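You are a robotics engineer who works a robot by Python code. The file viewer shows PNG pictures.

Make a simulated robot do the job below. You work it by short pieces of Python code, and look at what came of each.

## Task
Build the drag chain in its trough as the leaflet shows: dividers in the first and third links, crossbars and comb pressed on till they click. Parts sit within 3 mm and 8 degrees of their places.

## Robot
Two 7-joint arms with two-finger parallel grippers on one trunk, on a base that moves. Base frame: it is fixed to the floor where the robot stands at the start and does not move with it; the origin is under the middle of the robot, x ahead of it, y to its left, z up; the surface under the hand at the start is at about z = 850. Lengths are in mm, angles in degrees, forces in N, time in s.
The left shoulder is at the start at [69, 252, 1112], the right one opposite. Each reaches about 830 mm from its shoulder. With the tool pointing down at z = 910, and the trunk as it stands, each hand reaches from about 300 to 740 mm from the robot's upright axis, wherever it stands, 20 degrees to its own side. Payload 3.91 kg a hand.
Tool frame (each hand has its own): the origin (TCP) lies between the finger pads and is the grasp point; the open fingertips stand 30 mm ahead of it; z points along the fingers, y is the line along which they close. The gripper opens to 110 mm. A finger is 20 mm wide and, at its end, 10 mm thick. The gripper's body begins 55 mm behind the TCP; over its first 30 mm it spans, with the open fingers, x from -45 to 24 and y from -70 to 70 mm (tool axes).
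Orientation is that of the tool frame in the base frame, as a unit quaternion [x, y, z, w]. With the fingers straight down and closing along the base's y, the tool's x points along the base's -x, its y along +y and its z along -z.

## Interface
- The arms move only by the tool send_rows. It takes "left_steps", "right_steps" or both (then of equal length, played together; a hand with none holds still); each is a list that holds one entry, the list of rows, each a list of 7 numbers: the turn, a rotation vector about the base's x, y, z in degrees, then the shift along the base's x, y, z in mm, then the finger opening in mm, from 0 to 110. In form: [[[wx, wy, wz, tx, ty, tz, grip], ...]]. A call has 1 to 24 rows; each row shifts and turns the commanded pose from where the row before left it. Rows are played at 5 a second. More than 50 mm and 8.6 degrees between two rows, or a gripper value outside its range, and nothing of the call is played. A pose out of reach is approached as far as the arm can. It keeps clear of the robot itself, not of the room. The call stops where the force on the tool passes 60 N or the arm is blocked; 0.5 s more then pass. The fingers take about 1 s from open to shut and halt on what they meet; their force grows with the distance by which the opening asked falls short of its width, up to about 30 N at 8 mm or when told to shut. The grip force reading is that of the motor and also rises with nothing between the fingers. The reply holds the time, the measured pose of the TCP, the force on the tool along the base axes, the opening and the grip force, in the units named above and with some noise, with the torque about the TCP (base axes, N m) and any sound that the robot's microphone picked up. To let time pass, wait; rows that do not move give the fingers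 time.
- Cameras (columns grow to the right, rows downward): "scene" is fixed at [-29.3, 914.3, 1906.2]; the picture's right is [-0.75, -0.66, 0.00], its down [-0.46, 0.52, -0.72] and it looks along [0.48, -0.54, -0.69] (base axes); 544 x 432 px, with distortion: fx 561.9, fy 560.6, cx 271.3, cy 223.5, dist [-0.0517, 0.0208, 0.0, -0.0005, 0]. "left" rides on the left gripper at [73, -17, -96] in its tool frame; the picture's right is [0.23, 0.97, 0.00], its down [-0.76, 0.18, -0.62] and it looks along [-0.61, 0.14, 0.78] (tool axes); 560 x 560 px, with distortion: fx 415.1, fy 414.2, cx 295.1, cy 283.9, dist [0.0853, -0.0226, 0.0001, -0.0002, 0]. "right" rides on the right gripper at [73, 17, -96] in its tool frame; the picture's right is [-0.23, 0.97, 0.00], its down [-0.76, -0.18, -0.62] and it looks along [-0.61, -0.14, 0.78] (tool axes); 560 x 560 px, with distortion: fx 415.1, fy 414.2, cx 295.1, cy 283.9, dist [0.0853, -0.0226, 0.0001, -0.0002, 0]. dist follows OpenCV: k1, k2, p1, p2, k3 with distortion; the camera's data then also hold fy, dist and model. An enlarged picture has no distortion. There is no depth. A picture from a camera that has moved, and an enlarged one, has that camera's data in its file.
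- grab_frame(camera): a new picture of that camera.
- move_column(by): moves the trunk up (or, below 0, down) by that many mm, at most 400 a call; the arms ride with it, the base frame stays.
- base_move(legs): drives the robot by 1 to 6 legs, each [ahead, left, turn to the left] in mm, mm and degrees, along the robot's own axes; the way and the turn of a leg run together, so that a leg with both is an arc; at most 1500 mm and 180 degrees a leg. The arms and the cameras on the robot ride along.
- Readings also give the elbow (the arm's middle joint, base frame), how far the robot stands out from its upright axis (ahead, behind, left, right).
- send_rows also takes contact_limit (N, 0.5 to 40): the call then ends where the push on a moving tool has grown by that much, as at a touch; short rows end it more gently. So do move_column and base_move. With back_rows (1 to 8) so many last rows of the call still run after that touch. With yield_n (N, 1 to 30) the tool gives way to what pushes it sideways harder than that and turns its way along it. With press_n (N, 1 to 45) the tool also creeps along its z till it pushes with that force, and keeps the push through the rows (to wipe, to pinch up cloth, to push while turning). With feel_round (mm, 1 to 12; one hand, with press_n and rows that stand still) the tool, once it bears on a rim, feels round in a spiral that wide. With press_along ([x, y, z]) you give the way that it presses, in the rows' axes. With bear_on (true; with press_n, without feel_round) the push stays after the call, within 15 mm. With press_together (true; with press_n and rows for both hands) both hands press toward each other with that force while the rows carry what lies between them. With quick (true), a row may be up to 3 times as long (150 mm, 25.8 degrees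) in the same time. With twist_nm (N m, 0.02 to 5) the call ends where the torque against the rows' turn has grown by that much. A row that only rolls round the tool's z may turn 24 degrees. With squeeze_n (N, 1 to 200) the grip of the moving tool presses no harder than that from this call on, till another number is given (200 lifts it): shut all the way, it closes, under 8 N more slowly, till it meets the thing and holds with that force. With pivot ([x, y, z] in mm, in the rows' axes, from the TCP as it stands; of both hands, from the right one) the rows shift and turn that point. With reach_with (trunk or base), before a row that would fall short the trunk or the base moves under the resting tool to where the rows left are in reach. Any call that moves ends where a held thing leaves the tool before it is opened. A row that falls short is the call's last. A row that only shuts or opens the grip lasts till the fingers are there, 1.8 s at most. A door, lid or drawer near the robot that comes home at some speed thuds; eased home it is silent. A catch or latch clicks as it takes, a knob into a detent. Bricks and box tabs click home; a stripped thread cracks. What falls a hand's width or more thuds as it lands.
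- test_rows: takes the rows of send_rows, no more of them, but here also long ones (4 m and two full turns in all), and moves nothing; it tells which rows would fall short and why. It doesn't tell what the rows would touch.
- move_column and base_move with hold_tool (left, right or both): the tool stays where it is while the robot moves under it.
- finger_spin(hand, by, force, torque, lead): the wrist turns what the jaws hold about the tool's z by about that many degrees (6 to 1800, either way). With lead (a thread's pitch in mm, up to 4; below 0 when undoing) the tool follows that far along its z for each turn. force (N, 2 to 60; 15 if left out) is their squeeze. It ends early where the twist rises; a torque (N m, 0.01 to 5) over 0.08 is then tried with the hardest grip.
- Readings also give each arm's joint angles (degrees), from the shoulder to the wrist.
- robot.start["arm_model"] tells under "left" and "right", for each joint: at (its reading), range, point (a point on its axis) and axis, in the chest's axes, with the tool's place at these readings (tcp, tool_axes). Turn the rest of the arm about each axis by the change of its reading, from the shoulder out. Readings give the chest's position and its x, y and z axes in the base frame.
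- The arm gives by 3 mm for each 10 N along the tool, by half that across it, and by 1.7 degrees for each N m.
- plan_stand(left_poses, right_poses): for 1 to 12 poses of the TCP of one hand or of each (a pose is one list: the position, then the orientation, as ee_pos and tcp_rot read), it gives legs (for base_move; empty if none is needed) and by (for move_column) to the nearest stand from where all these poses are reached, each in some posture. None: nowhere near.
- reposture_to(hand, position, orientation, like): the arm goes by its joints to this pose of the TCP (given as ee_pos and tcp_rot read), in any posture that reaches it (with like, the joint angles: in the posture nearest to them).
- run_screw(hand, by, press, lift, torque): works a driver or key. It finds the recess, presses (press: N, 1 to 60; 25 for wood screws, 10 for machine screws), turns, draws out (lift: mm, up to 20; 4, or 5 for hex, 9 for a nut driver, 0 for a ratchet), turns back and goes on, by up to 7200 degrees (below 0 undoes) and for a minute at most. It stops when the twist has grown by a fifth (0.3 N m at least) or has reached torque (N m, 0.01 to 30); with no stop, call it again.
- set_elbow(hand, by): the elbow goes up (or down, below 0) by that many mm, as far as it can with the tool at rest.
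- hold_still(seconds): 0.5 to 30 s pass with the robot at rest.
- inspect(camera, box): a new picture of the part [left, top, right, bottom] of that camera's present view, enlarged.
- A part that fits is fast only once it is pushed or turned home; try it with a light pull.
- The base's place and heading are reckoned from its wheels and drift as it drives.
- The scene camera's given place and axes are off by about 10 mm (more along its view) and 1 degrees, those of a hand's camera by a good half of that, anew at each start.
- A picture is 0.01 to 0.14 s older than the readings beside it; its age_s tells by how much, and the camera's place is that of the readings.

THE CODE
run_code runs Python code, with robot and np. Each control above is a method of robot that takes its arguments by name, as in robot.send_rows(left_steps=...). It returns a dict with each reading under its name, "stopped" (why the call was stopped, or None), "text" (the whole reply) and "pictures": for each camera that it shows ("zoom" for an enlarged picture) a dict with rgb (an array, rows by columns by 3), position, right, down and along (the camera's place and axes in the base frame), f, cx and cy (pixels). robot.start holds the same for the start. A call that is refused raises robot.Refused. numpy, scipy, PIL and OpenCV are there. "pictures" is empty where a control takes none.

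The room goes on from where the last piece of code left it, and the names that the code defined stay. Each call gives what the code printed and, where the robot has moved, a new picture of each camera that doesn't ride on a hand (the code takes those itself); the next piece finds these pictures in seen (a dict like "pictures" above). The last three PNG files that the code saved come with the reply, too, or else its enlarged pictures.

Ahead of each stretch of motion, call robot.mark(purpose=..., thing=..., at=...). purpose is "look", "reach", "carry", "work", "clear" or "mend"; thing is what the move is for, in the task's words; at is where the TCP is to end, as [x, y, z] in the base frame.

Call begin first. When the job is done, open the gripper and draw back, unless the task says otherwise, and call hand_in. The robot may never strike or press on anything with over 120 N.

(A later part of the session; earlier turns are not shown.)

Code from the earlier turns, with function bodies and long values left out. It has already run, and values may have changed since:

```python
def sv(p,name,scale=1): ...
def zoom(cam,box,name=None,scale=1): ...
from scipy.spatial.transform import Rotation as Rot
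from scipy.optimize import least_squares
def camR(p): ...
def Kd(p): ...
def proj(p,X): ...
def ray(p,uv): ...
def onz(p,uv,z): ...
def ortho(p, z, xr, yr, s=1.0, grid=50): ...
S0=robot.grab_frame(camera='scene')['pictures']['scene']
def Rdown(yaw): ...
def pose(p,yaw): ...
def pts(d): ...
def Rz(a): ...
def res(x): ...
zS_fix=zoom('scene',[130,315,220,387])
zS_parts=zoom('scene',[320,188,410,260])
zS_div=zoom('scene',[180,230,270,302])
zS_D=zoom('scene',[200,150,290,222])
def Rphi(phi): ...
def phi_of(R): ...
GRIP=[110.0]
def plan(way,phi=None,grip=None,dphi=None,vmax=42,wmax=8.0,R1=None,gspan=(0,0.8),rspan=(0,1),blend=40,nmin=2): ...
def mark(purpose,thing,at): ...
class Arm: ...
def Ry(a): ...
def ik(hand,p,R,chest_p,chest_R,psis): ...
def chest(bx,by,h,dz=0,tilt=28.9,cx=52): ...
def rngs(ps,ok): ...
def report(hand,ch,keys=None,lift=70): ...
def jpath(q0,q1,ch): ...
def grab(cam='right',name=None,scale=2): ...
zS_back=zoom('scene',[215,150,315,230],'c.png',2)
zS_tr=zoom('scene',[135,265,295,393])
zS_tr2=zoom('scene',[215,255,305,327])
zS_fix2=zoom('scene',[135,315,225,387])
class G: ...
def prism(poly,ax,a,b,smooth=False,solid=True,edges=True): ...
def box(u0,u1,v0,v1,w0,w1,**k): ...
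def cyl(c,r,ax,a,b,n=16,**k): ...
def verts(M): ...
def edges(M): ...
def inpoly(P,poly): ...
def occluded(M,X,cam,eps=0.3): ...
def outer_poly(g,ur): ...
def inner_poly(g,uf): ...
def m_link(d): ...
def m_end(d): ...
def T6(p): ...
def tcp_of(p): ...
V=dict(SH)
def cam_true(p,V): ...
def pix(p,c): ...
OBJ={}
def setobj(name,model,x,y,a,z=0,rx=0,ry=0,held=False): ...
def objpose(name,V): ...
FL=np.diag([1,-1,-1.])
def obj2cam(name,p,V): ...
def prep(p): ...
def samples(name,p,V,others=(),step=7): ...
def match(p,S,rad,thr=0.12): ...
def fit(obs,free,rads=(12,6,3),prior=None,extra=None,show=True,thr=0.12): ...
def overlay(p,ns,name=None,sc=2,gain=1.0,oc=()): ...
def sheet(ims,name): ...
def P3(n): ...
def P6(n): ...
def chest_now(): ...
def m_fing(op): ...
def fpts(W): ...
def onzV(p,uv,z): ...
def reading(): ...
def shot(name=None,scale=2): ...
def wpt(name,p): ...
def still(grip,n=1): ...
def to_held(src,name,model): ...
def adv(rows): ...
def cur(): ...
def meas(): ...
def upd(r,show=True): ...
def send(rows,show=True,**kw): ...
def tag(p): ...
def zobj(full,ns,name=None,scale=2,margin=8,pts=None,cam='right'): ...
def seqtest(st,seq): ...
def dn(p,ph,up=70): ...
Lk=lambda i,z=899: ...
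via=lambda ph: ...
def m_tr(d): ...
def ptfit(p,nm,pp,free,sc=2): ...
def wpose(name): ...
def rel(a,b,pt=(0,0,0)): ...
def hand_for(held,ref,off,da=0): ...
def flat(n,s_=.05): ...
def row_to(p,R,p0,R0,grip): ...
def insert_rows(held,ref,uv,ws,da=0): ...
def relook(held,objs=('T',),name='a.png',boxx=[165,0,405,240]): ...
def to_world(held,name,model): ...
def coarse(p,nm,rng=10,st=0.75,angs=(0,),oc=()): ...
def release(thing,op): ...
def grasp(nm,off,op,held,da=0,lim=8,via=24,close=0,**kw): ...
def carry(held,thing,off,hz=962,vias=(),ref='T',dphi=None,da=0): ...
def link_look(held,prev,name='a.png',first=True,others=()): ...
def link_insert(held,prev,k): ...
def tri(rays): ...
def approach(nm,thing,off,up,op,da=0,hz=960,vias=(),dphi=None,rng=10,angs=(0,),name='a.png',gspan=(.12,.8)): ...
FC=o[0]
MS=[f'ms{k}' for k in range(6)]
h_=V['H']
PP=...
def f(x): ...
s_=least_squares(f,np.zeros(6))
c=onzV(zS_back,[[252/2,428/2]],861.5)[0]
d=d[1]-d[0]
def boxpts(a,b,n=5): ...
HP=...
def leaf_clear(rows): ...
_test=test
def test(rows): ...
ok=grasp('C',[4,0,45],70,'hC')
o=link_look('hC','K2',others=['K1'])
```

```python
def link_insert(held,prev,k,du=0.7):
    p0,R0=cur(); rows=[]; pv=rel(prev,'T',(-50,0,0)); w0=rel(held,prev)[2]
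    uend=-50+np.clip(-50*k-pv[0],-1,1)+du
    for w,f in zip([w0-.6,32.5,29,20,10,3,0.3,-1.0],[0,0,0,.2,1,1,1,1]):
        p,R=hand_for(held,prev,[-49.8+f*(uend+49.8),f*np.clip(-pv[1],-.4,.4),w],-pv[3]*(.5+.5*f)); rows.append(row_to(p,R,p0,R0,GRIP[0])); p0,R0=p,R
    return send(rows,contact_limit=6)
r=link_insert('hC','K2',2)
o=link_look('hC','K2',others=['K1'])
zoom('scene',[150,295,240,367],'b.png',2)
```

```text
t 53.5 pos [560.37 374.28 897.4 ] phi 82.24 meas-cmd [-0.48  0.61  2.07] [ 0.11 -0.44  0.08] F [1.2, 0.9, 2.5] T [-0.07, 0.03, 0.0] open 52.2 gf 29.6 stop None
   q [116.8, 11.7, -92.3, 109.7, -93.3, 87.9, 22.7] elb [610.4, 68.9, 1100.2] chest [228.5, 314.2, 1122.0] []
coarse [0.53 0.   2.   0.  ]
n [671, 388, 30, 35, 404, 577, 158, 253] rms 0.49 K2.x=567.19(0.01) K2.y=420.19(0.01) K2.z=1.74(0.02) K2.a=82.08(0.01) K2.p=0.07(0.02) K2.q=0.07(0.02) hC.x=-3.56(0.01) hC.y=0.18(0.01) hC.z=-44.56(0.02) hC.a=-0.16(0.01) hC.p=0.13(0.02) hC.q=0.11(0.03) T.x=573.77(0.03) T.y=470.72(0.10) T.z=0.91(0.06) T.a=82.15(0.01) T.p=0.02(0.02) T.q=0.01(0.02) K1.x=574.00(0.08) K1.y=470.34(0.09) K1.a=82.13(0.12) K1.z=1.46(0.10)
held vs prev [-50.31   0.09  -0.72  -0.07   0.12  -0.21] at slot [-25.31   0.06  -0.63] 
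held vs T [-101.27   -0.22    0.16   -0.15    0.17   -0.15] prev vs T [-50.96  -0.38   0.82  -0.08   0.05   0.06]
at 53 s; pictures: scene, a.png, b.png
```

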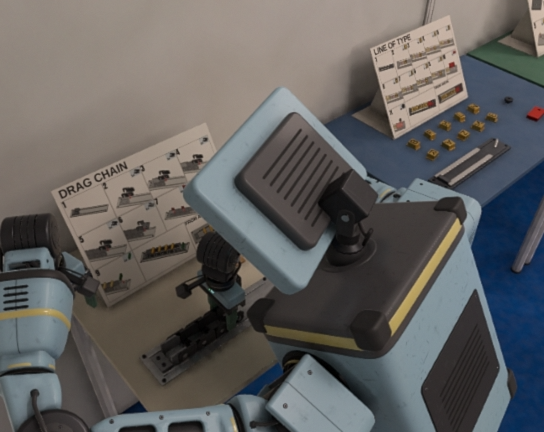

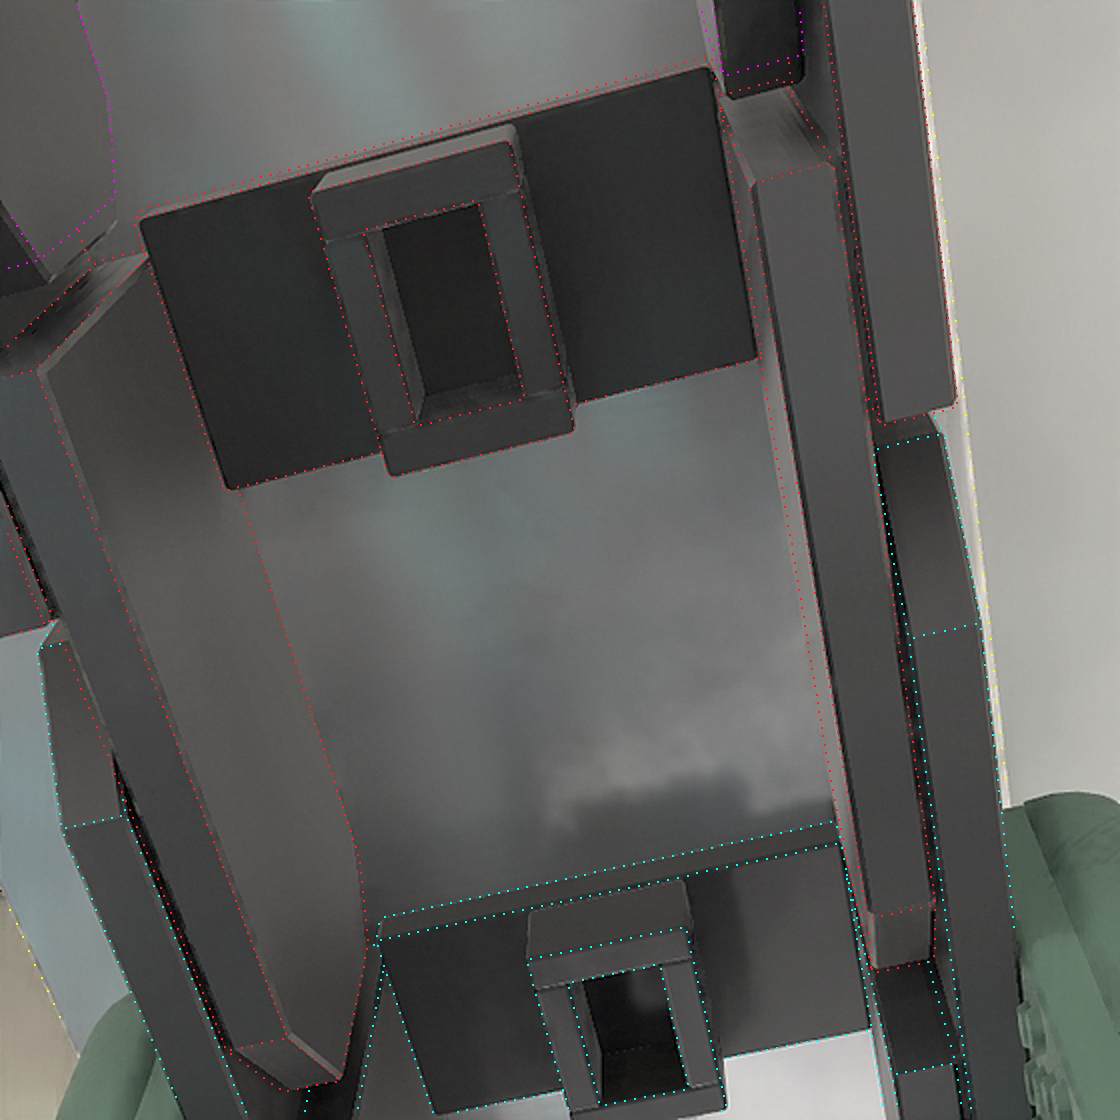

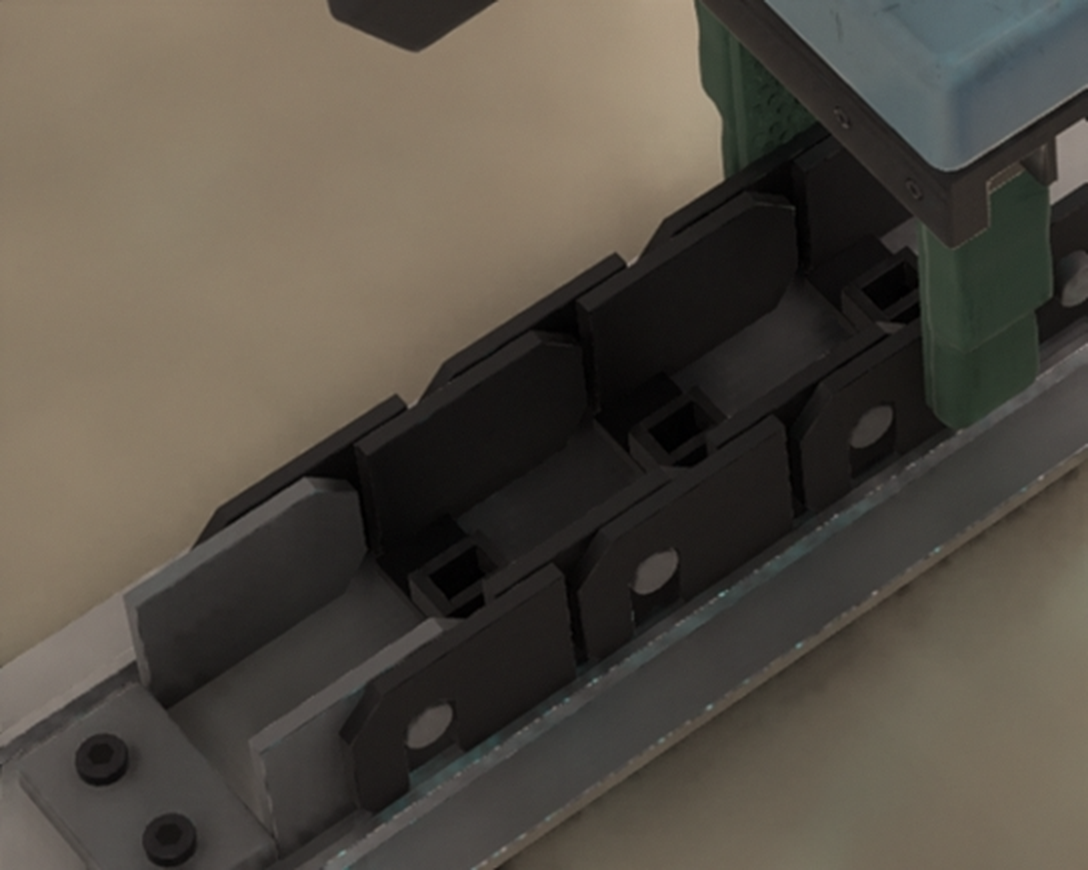

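```python
to_world('hC','K3',m_link)
release('third link',72)
o=approach('D','fourth link',[4,0,45],42,74,vias=[[660,90,960],[770,-20,960]])
def scene_check(names,box=[135,275,265,392],name='b.png'):
    z=zoom('scene',box); z['mount']='ms'; z['stand']=None
    for n_ in names:
        r_=rel(n_,'T'); R,t=wpose('T1'); c=R@r_[:3]+t; setobj('s'+n_,OBJ[n_]['model'],c[0],c[1],V['T1.a']+r_[3],z=V['T1.z'])
    ns=['s'+n_ for n_ in names]
    fit([(z,['T1']+ns)],P3('T1')+sum([P3(n_) for n_ in ns],[]),rads=(4,3,2),thr=0.06,show=False,prior={n_+'.'+k:(V[n_+'.'+k],1) for n_ in ns for k in 'xya'})
    for n_ in ns: print(n_,rel(n_,'T1'))
    overlay(z,['T1']+ns,name,gain=1.6,sc=2.5)
scene_check(['K1','K2','K3'])
```

```text
leaflet clearance 7.7
24 rows: every row is in reach
t 59.1 pos [861.08   6.66 936.59] phi -62.50 meas-cmd [-0.59  0.55 -0.08] [-0.12  0.41 -0.12] F [-0.5, -0.3, -0.2] T [0.06, 0.03, -0.01] open 71.8 gf 0.0 stop None
   q [119.9, 40.3, -89.3, 57.6, -90.0, 92.0, 86.6] elb [571.9, -90.5, 1118.6] chest [228.3, 314.2, 1122.9] []
coarse [0.64 2.75 2.   0.  ]
n [690] rms 0.47 D.x=862.33(0.01) D.y=11.48(0.02) D.a=-62.15(0.01) D.z=-0.35(0.03)
sK1 [-0.52 -0.28  0.   -0.01  0.    0.  ]
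sK2 [-50.23  -0.38   0.    -0.17   0.     0.  ]
sK3 [-100.66    0.03    0.     -0.09    0.      0.  ]
at 59 s; pictures: scene, a.png, b.png
```

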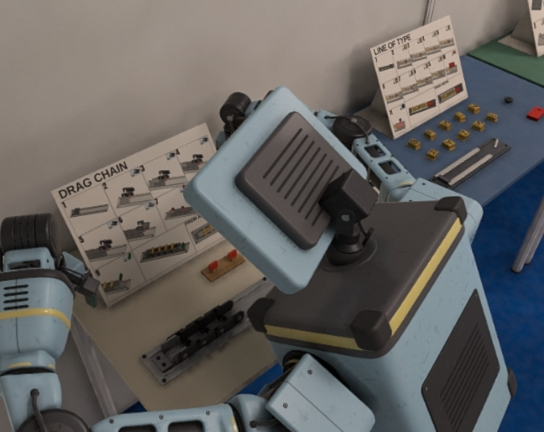

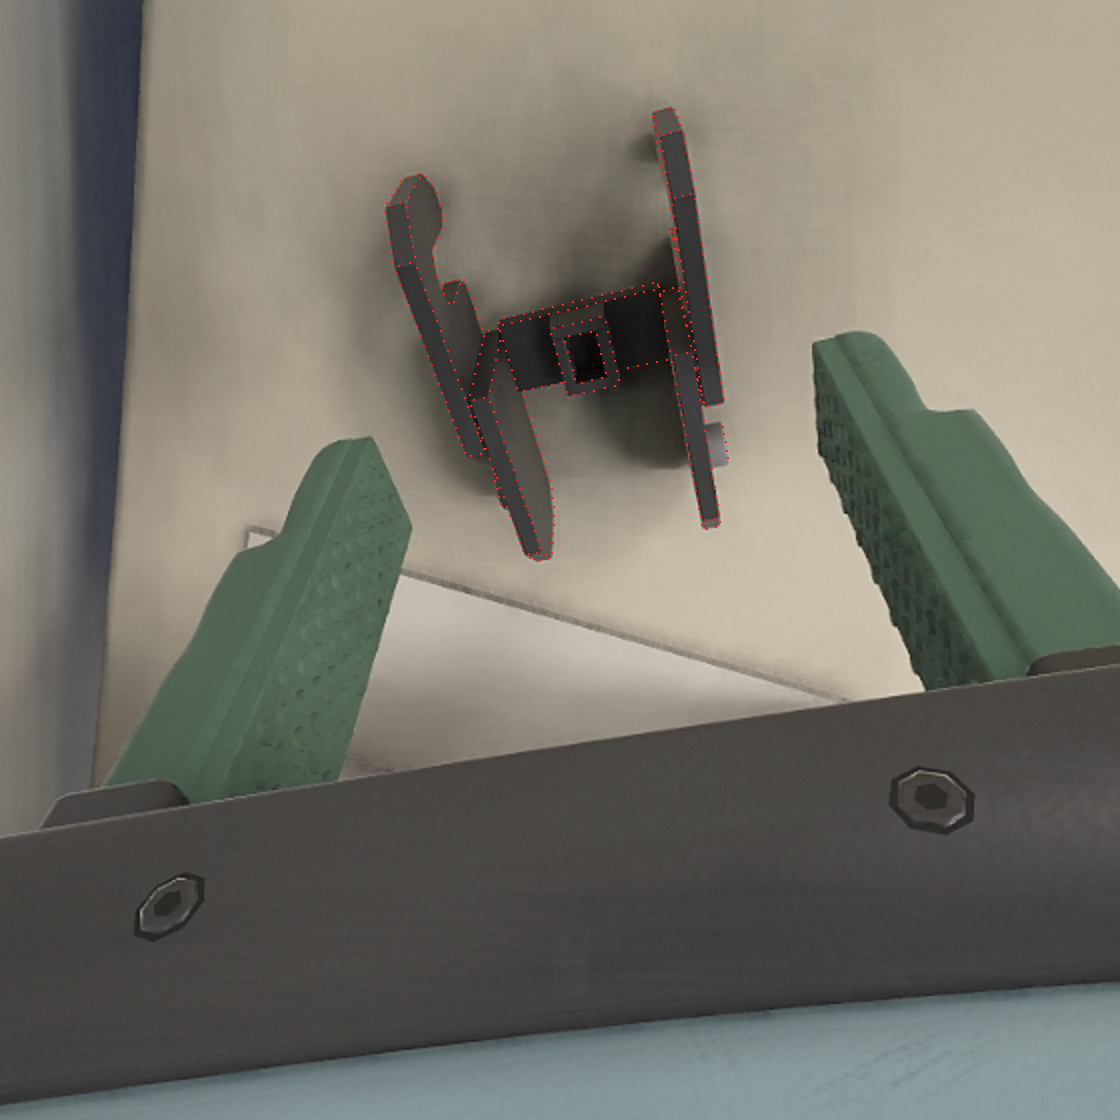

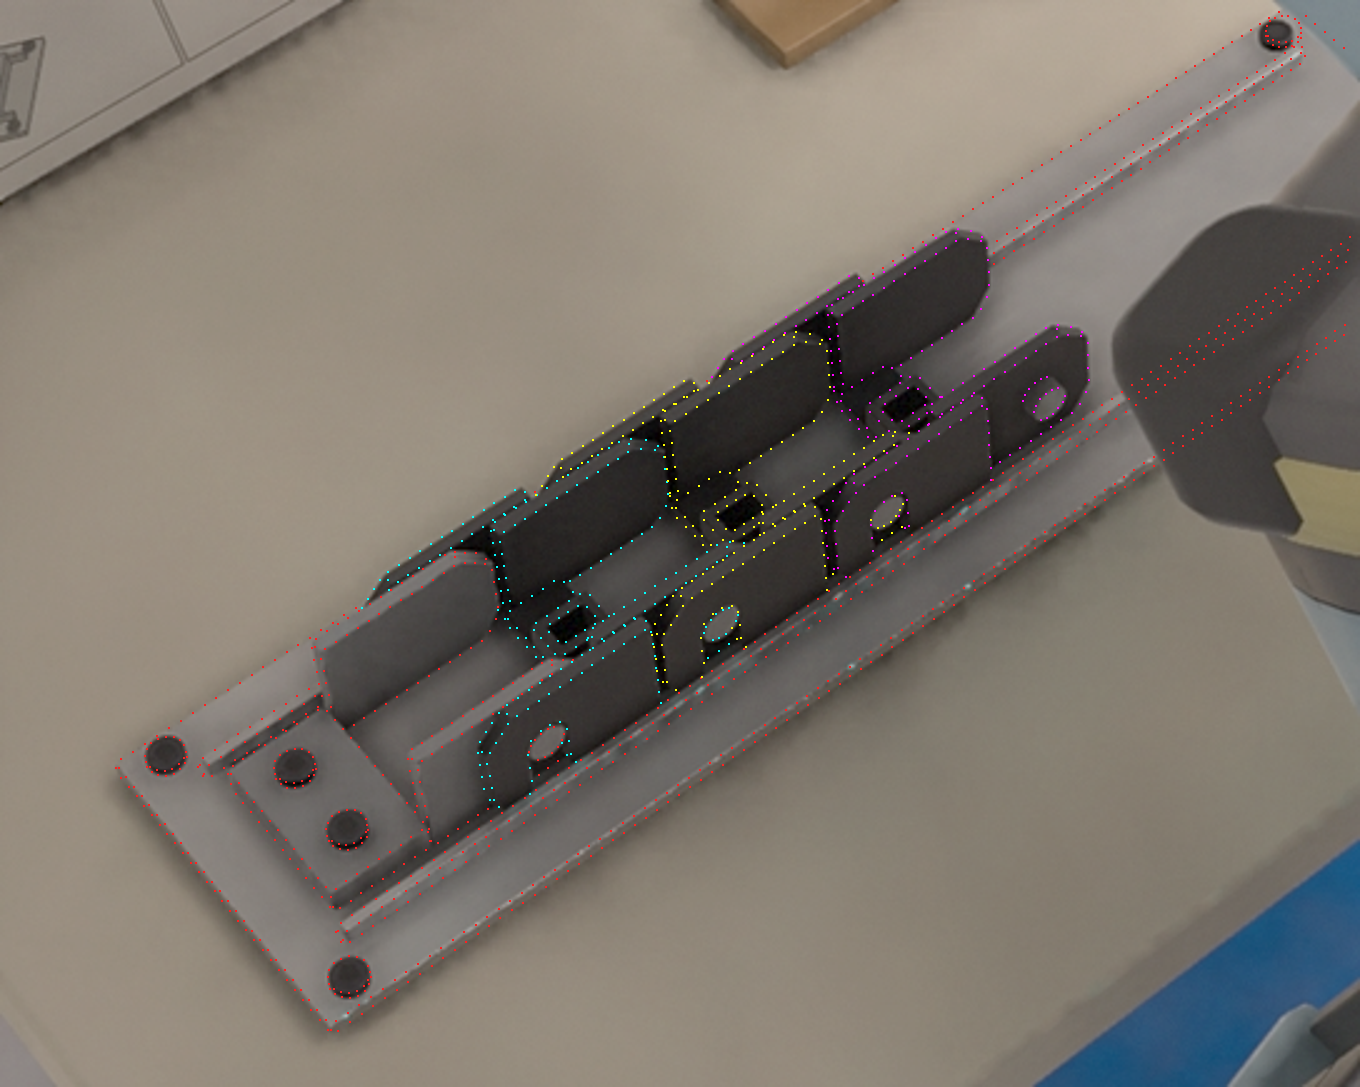

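```python
HP=np.vstack([boxpts([-26,-70,55],[24,70,115]),boxpts([-48,-70,55],[-26,50,135]),boxpts([48,-45,70],[105,10,140]),boxpts([-45,-30,-47],[42,30,0]),boxpts([-10,-65,-30],[10,65,55])]+[np.c_[62*np.cos(np.arange(16)*np.pi/8),62*np.sin(np.arange(16)*np.pi/8),np.full(16,z_)] for z_ in (150,190,230)])
def reset_chain(names):
    setobj('T',m_tr,573.7,469.5,82.15,z=2.2)
    for n_ in names:
        r_=rel('s'+n_,'T1'); c=wpt('T',r_[:3]); setobj(n_,OBJ[n_]['model'],c[0],c[1],V['T.a']+r_[3],z=V['T.z'])
reset_chain(['K1','K2','K3'])
ok=grasp('D',[4,0,45],70,'hD')
if ok:
    r=carry('hD','fourth link',[-150.5,0,37.5],vias=[[780,-25,962],[650,90,962]])
    if r and not r['stopped']: o=link_look('hD','K3',others=['K2'])
```

```text
t 61.5 pos [864.11   6.8  894.47] phi -62.40 meas-cmd [-0.09 -1.14  0.15] [-0.02  0.3  -0.24] F [-0.2, 0.7, 0.7] T [0.01, 0.02, 0.03] open 69.2 gf 0.0 stop None
   q [115.9, 39.5, -89.7, 56.3, -90.9, 87.8, 86.0] elb [569.8, -91.0, 1097.7] chest [228.3, 314.2, 1122.9] []
n [382] rms 0.32 D.x=861.61(0.01) D.y=12.28(0.02) D.a=-62.06(0.02) D.z=-1.46(0.04)
t 62.5 pos [864.1    6.74 894.36] phi -62.40 meas-cmd [-0.1  -1.2   0.05] [-0.04  0.38 -0.25] F [1.0, 0.1, -0.4] T [0.01, 0.01, 0.0] open 52.0 gf 29.5 stop None
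   q [115.9, 39.5, -89.7, 56.2, -90.9, 87.8, 86.0] elb [569.8, -91.0, 1097.7] chest [228.3, 314.2, 1122.9] ['right_mean force: [-0.18, 0.05, 0.03]']
n [716] rms 0.41 hD.x=-5.18(0.02) hD.y=0.31(0.01) hD.z=-46.18(0.02) hD.a=0.11(0.01) hD.p=0.46(0.02) hD.q=0.09(0.04)
leaflet clearance 14.7
24 rows: every row is in reach
t 67.9 pos [553.2  323.86 936.74] phi 81.91 meas-cmd [-0.59 -1.61  1.18] [ 0.19 -0.21 -0.13] F [0.1, 0.4, 0.0] T [-0.03, -0.01, -0.03] open 52.0 gf 30.0 stop None
   q [120.5, 20.0, -88.9, 119.1, -88.6, 90.7, 24.0] elb [609.4, 21.5, 1123.6] chest [228.9, 313.0, 1121.9] []
coarse [0.65 0.   1.5  0.  ]
n [661, 537, 160, 47, 228, 719, 291, 353] rms 0.49 K3.x=560.06(0.01) K3.y=371.34(0.01) K3.z=1.95(0.03) K3.a=82.21(0.01) K3.p=0.15(0.02) K3.q=0.03(0.02) hD.x=-5.15(0.01) hD.y=0.29(0.01) hD.z=-46.21(0.02) hD.a=0.12(0.01) hD.p=0.39(0.02) hD.q=0.02(0.03) T.x=573.71(0.03) T.y=471.25(0.09) T.z=1.72(0.08) T.a=82.28(0.01) T.p=0.01(0.02) T.q=-0.03(0.02) K2.x=567.29(0.04) K2.y=421.14(0.02) K2.a=82.17(0.05) K2.z=2.01(0.13)
held vs prev [-51.39   0.02  37.68  -0.05  -0.22  -0.11] at slot [-26.39  -0.    37.73] 
held vs T [-152.19    0.1    38.01   -0.12   -0.07   -0.05] prev vs T [-100.84    0.11    0.27   -0.07    0.15    0.06]
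at 68 s; pictures: scene, a.png
```

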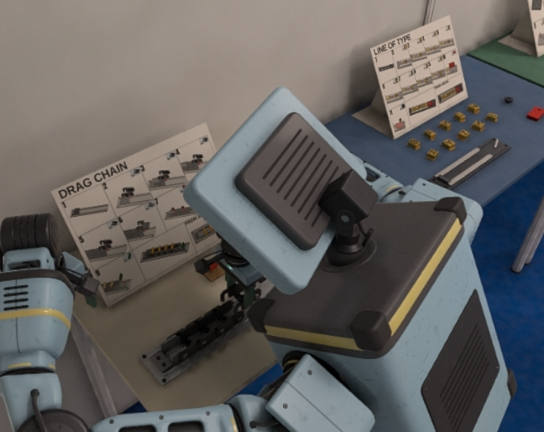

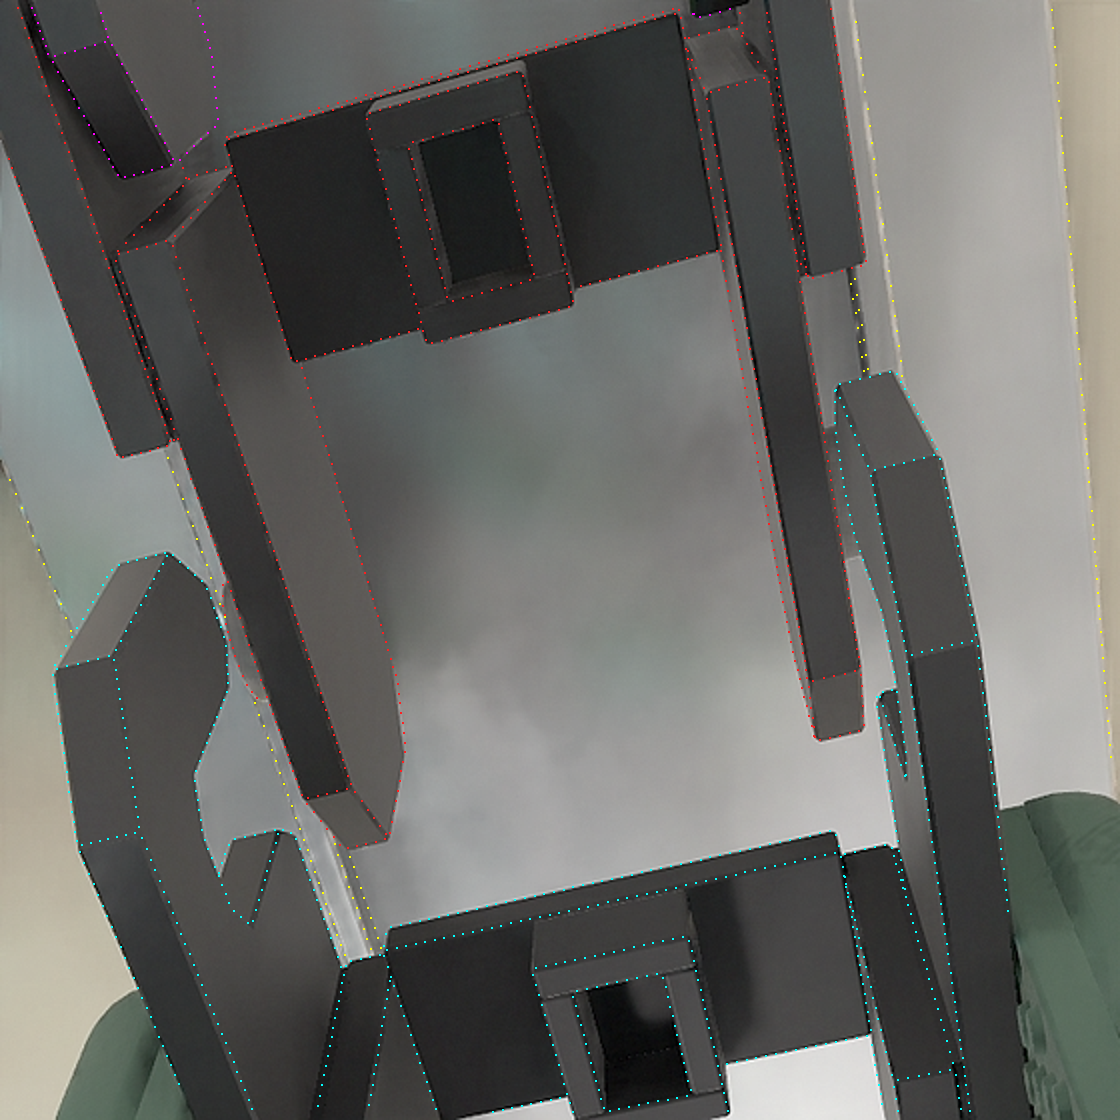

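```python
def link_insert(held,prev,k,du=0.7):
    p0,R0=cur(); rows=[]; pv=rel(prev,'T',(-50,0,0)); w0=rel(held,prev)[2]
    uend=-50+np.clip(-50*k-pv[0],-1,1)+du
    for w,f in zip([min(w0-.6,35.3),33,30,20,10,3,0.3,-1.0],[0,0,0,.2,1,1,1,1]):
        p,R=hand_for(held,prev,[-49.9+f*(uend+49.9),f*np.clip(-pv[1],-.4,.4),w],-pv[3]*(.5+.5*f)); rows.append(row_to(p,R,p0,R0,GRIP[0])); p0,R0=p,R
    return send(rows,contact_limit=6)
r=link_insert('hD','K3',3,du=0.3)
o=link_look('hD','K3',others=['K2'])
zoom('scene',[170,280,260,352],'b.png',2)
```

```text
t 70.4 pos [552.42 326.22 903.93] phi 81.85 meas-cmd [-1.97 -1.79  7.06] [ 0.01 -0.19 -0.31] F [-0.2, 0.8, 0.0] T [-0.04, 0.0, 0.03] open 52.0 gf 30.4 stop stopped in row 8 (right hand): the force on the tool changed by as much as was asked; the commanded pose now lies on the row's line, as far along as the tool got
   q [117.4, 19.5, -91.7, 118.4, -92.7, 89.0, 24.0] elb [605.7, 21.4, 1099.9] chest [228.8, 313.0, 1121.9] ["stopped in row 8 (right hand): the force on the tool changed by as much as was asked; the commanded pose now lies on the row's line, as far along as the tool got"]
coarse [ 0.57 -1.5  -1.    0.  ]
n [722, 387, 61, 67, 402, 588, 195, 274] rms 0.47 K3.x=558.88(0.01) K3.y=370.58(0.01) K3.z=2.97(0.02) K3.a=81.95(0.01) K3.p=0.16(0.01) K3.q=-0.01(0.02) hD.x=-5.20(0.01) hD.y=0.26(0.01) hD.z=-46.23(0.02) hD.a=0.03(0.01) hD.p=0.43(0.02) hD.q=-0.17(0.03) T.x=572.31(0.03) T.y=470.46(0.09) T.z=2.41(0.07) T.a=82.57(0.01) T.p=-0.02(0.02) T.q=-0.00(0.02) K2.x=566.37(0.03) K2.y=420.11(0.02) K2.a=81.92(0.04) K2.z=2.83(0.06)
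held vs prev [-50.04   0.24   5.08   0.24   0.03  -0.14] at slot [-25.04   0.34   5.14] 
held vs T [-150.81    1.16    5.63   -0.38    0.2    -0.15] prev vs T [-100.78    0.4     0.57   -0.62    0.18   -0.01]
at 70 s; pictures: scene, a.png, b.png
```

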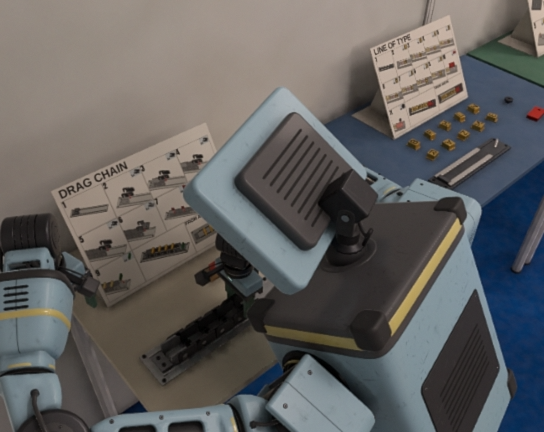

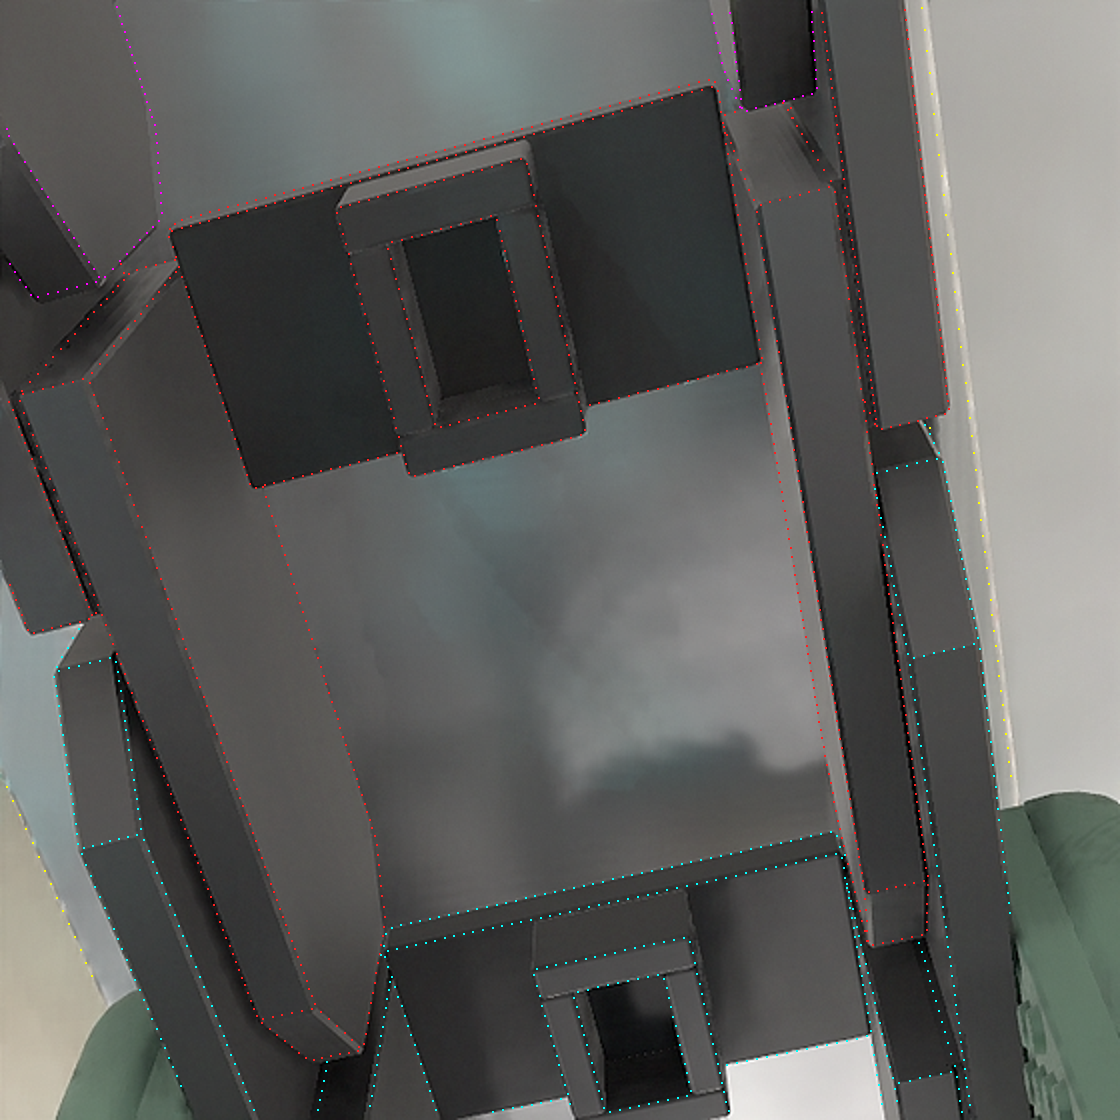

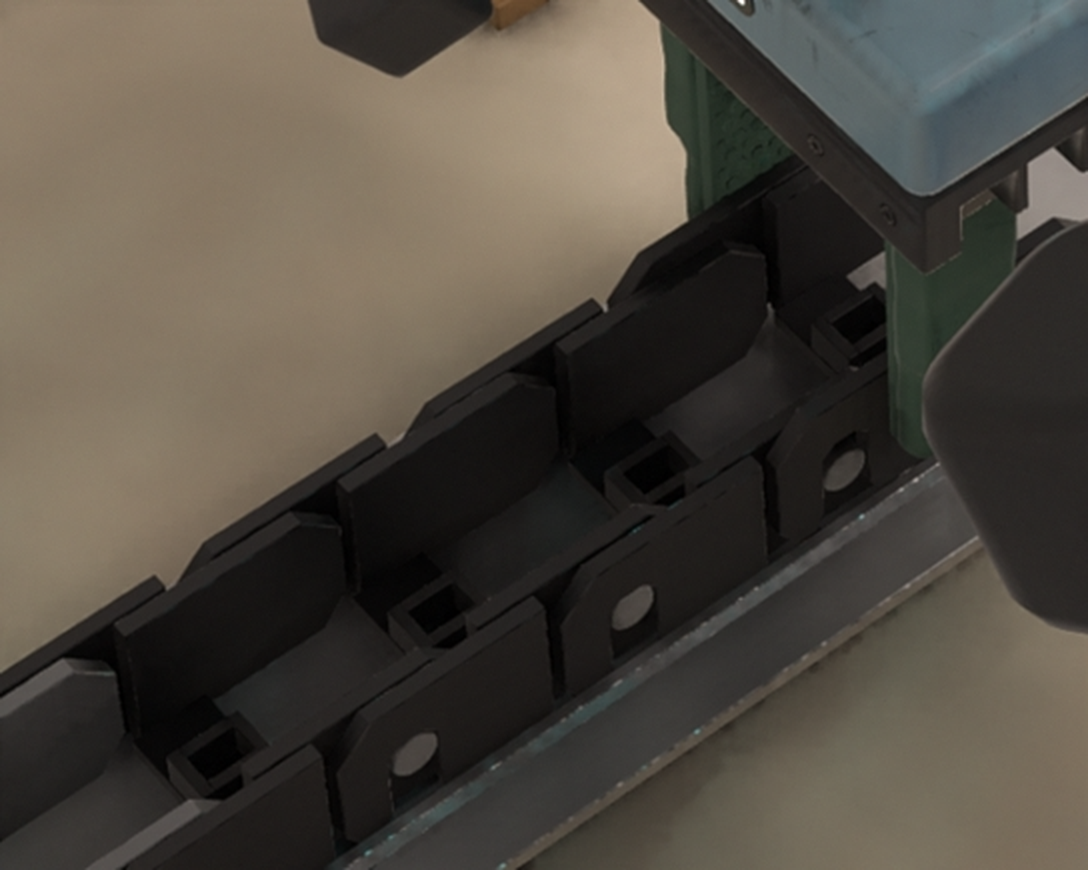

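```python
rows=insert_rows('hD','T',(-150.2,0),[5.8,5.2,2.5,0.3,-0.8],da=-0.25)
r=send(rows,contact_limit=6)
o=link_look('hD','K3',others=['K2'])
zoom('scene',[170,280,260,352],'b.png',2)
```

```text
t 71.8 pos [554.96 327.42 899.34] phi 81.84 meas-cmd [1.46 0.6  1.86] [ 0.17  0.04 -0.45] F [0.3, -0.7, 3.7] T [-0.01, 0.06, 0.0] open 52.0 gf 30.0 stop None
   q [116.8, 19.3, -92.1, 117.9, -93.4, 88.7, 23.7] elb [607.0, 22.5, 1101.1] chest [228.7, 313.0, 1121.9] []
coarse [0.52 0.5  1.   0.  ]
n [696, 364, 53, 63, 436, 567, 167, 251] rms 0.46 K3.x=559.21(0.01) K3.y=371.23(0.01) K3.z=2.36(0.02) K3.a=82.70(0.01) K3.p=-0.00(0.01) K3.q=0.06(0.02) hD.x=-5.17(0.01) hD.y=0.23(0.01) hD.z=-46.14(0.02) hD.a=0.01(0.01) hD.p=0.44(0.02) hD.q=-0.13(0.03) T.x=572.33(0.03) T.y=471.10(0.09) T.z=1.32(0.07) T.a=82.66(0.01) T.p=0.01(0.02) T.q=0.01(0.02) K2.x=566.66(0.06) K2.y=420.48(0.03) K2.a=81.71(0.08) K2.z=1.76(0.07)
held vs prev [-50.07  -0.07  -0.72  -0.41  -0.01  -0.03] at slot [-25.07  -0.24  -0.71] 
held vs T [-150.8     0.15    0.34   -0.36   -0.02    0.02] prev vs T [-100.73    0.26    1.02    0.05   -0.01    0.05]
at 72 s; pictures: scene, a.png, b.png
```

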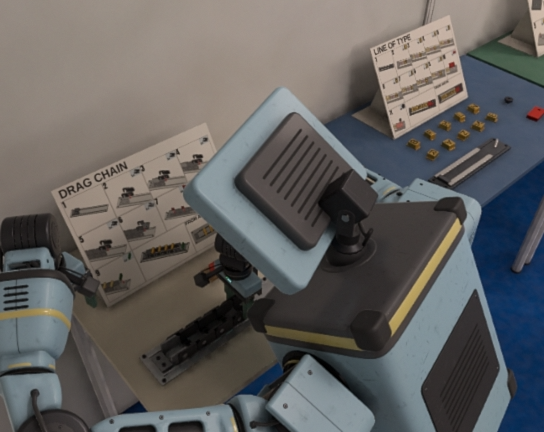

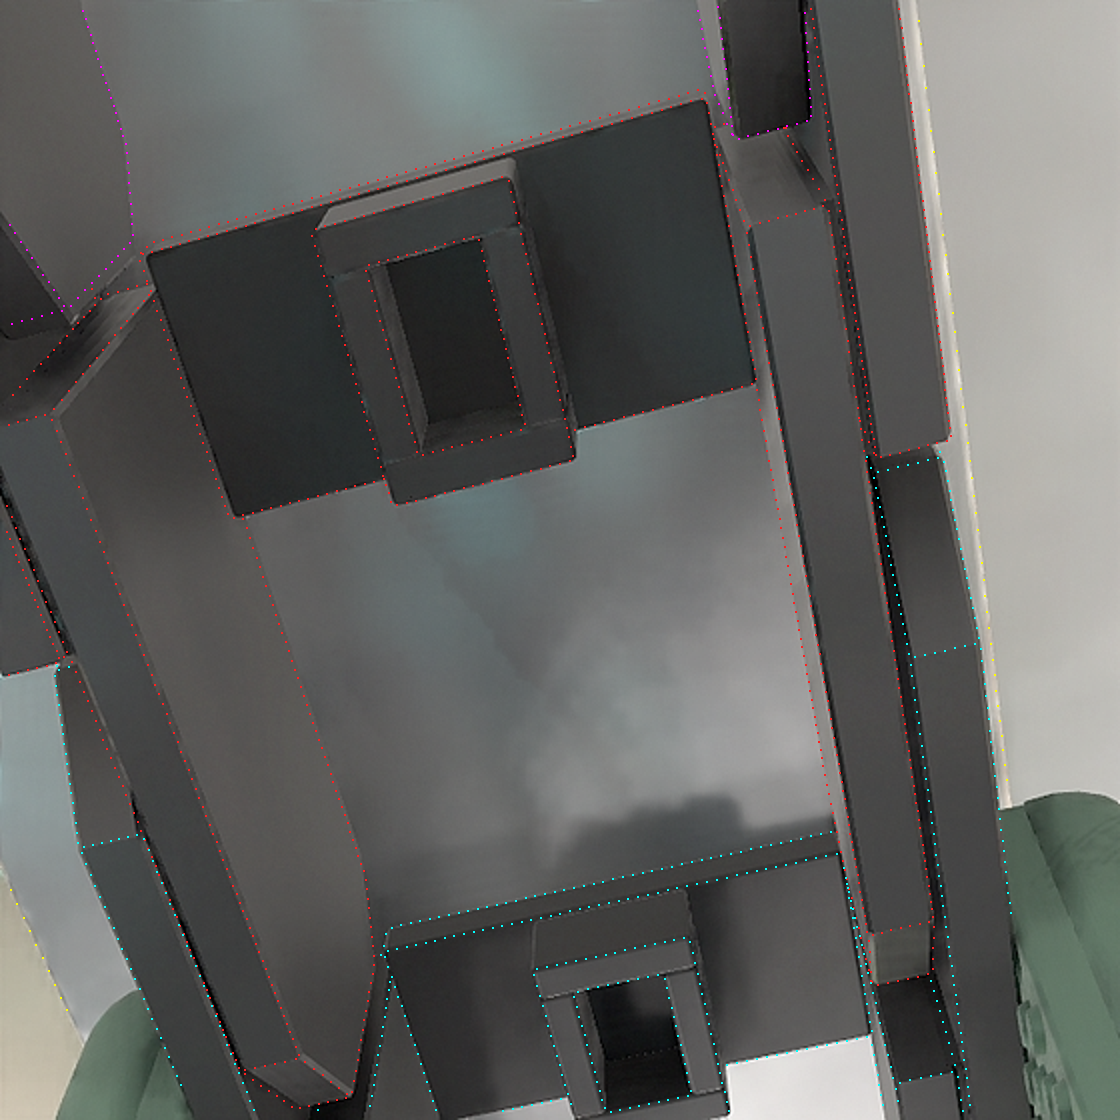

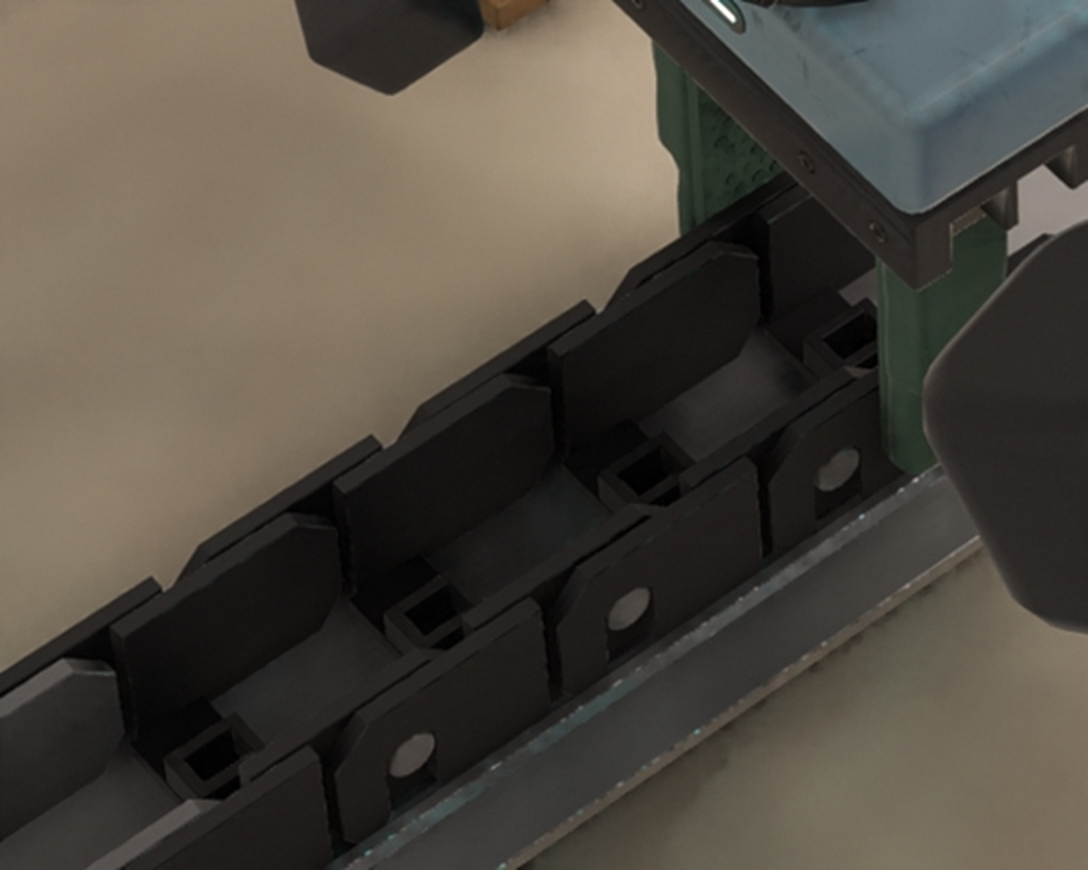

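```python
to_world('hD','K4',m_link)
setobj('E',m_end,576.5,6.5,208.15)
release('fourth link',72)
o=approach('E','end bracket',[4,0,45],42,76,dphi=126,hz=955)
scene_check(['K1','K2','K3','K4'])
```

```text
leaflet clearance 138.6
21 rows: every row is in reach
t 76.9 pos [574.79   3.35 936.31] phi -151.98 meas-cmd [ 1.81 -1.26 -0.36] [ 0.31  0.11 -0.13] F [0.0, 0.1, 0.3] T [0.01, 0.01, 0.02] open 75.0 gf 0.1 stop None
   q [113.5, 81.4, -81.4, 134.0, -88.0, 92.8, -148.6] elb [391.6, -247.5, 1107.2] chest [227.6, 313.8, 1121.2] []
coarse [0.53 1.25 0.5  0.  ]
n [592] rms 0.34 E.x=578.38(0.01) E.y=7.45(0.01) E.a=208.46(0.01) E.z=-0.61(0.03)
sK1 [ 0.04 -0.48  0.    0.08  0.    0.  ]
sK2 [-49.64  -0.64   0.     0.01   0.     0.  ]
sK3 [-99.48  -0.13   0.    -0.     0.     0.  ]
sK4 [-149.38   -0.12    0.     -0.09    0.      0.  ]
at 77 s; pictures: scene, a.png, b.png
```

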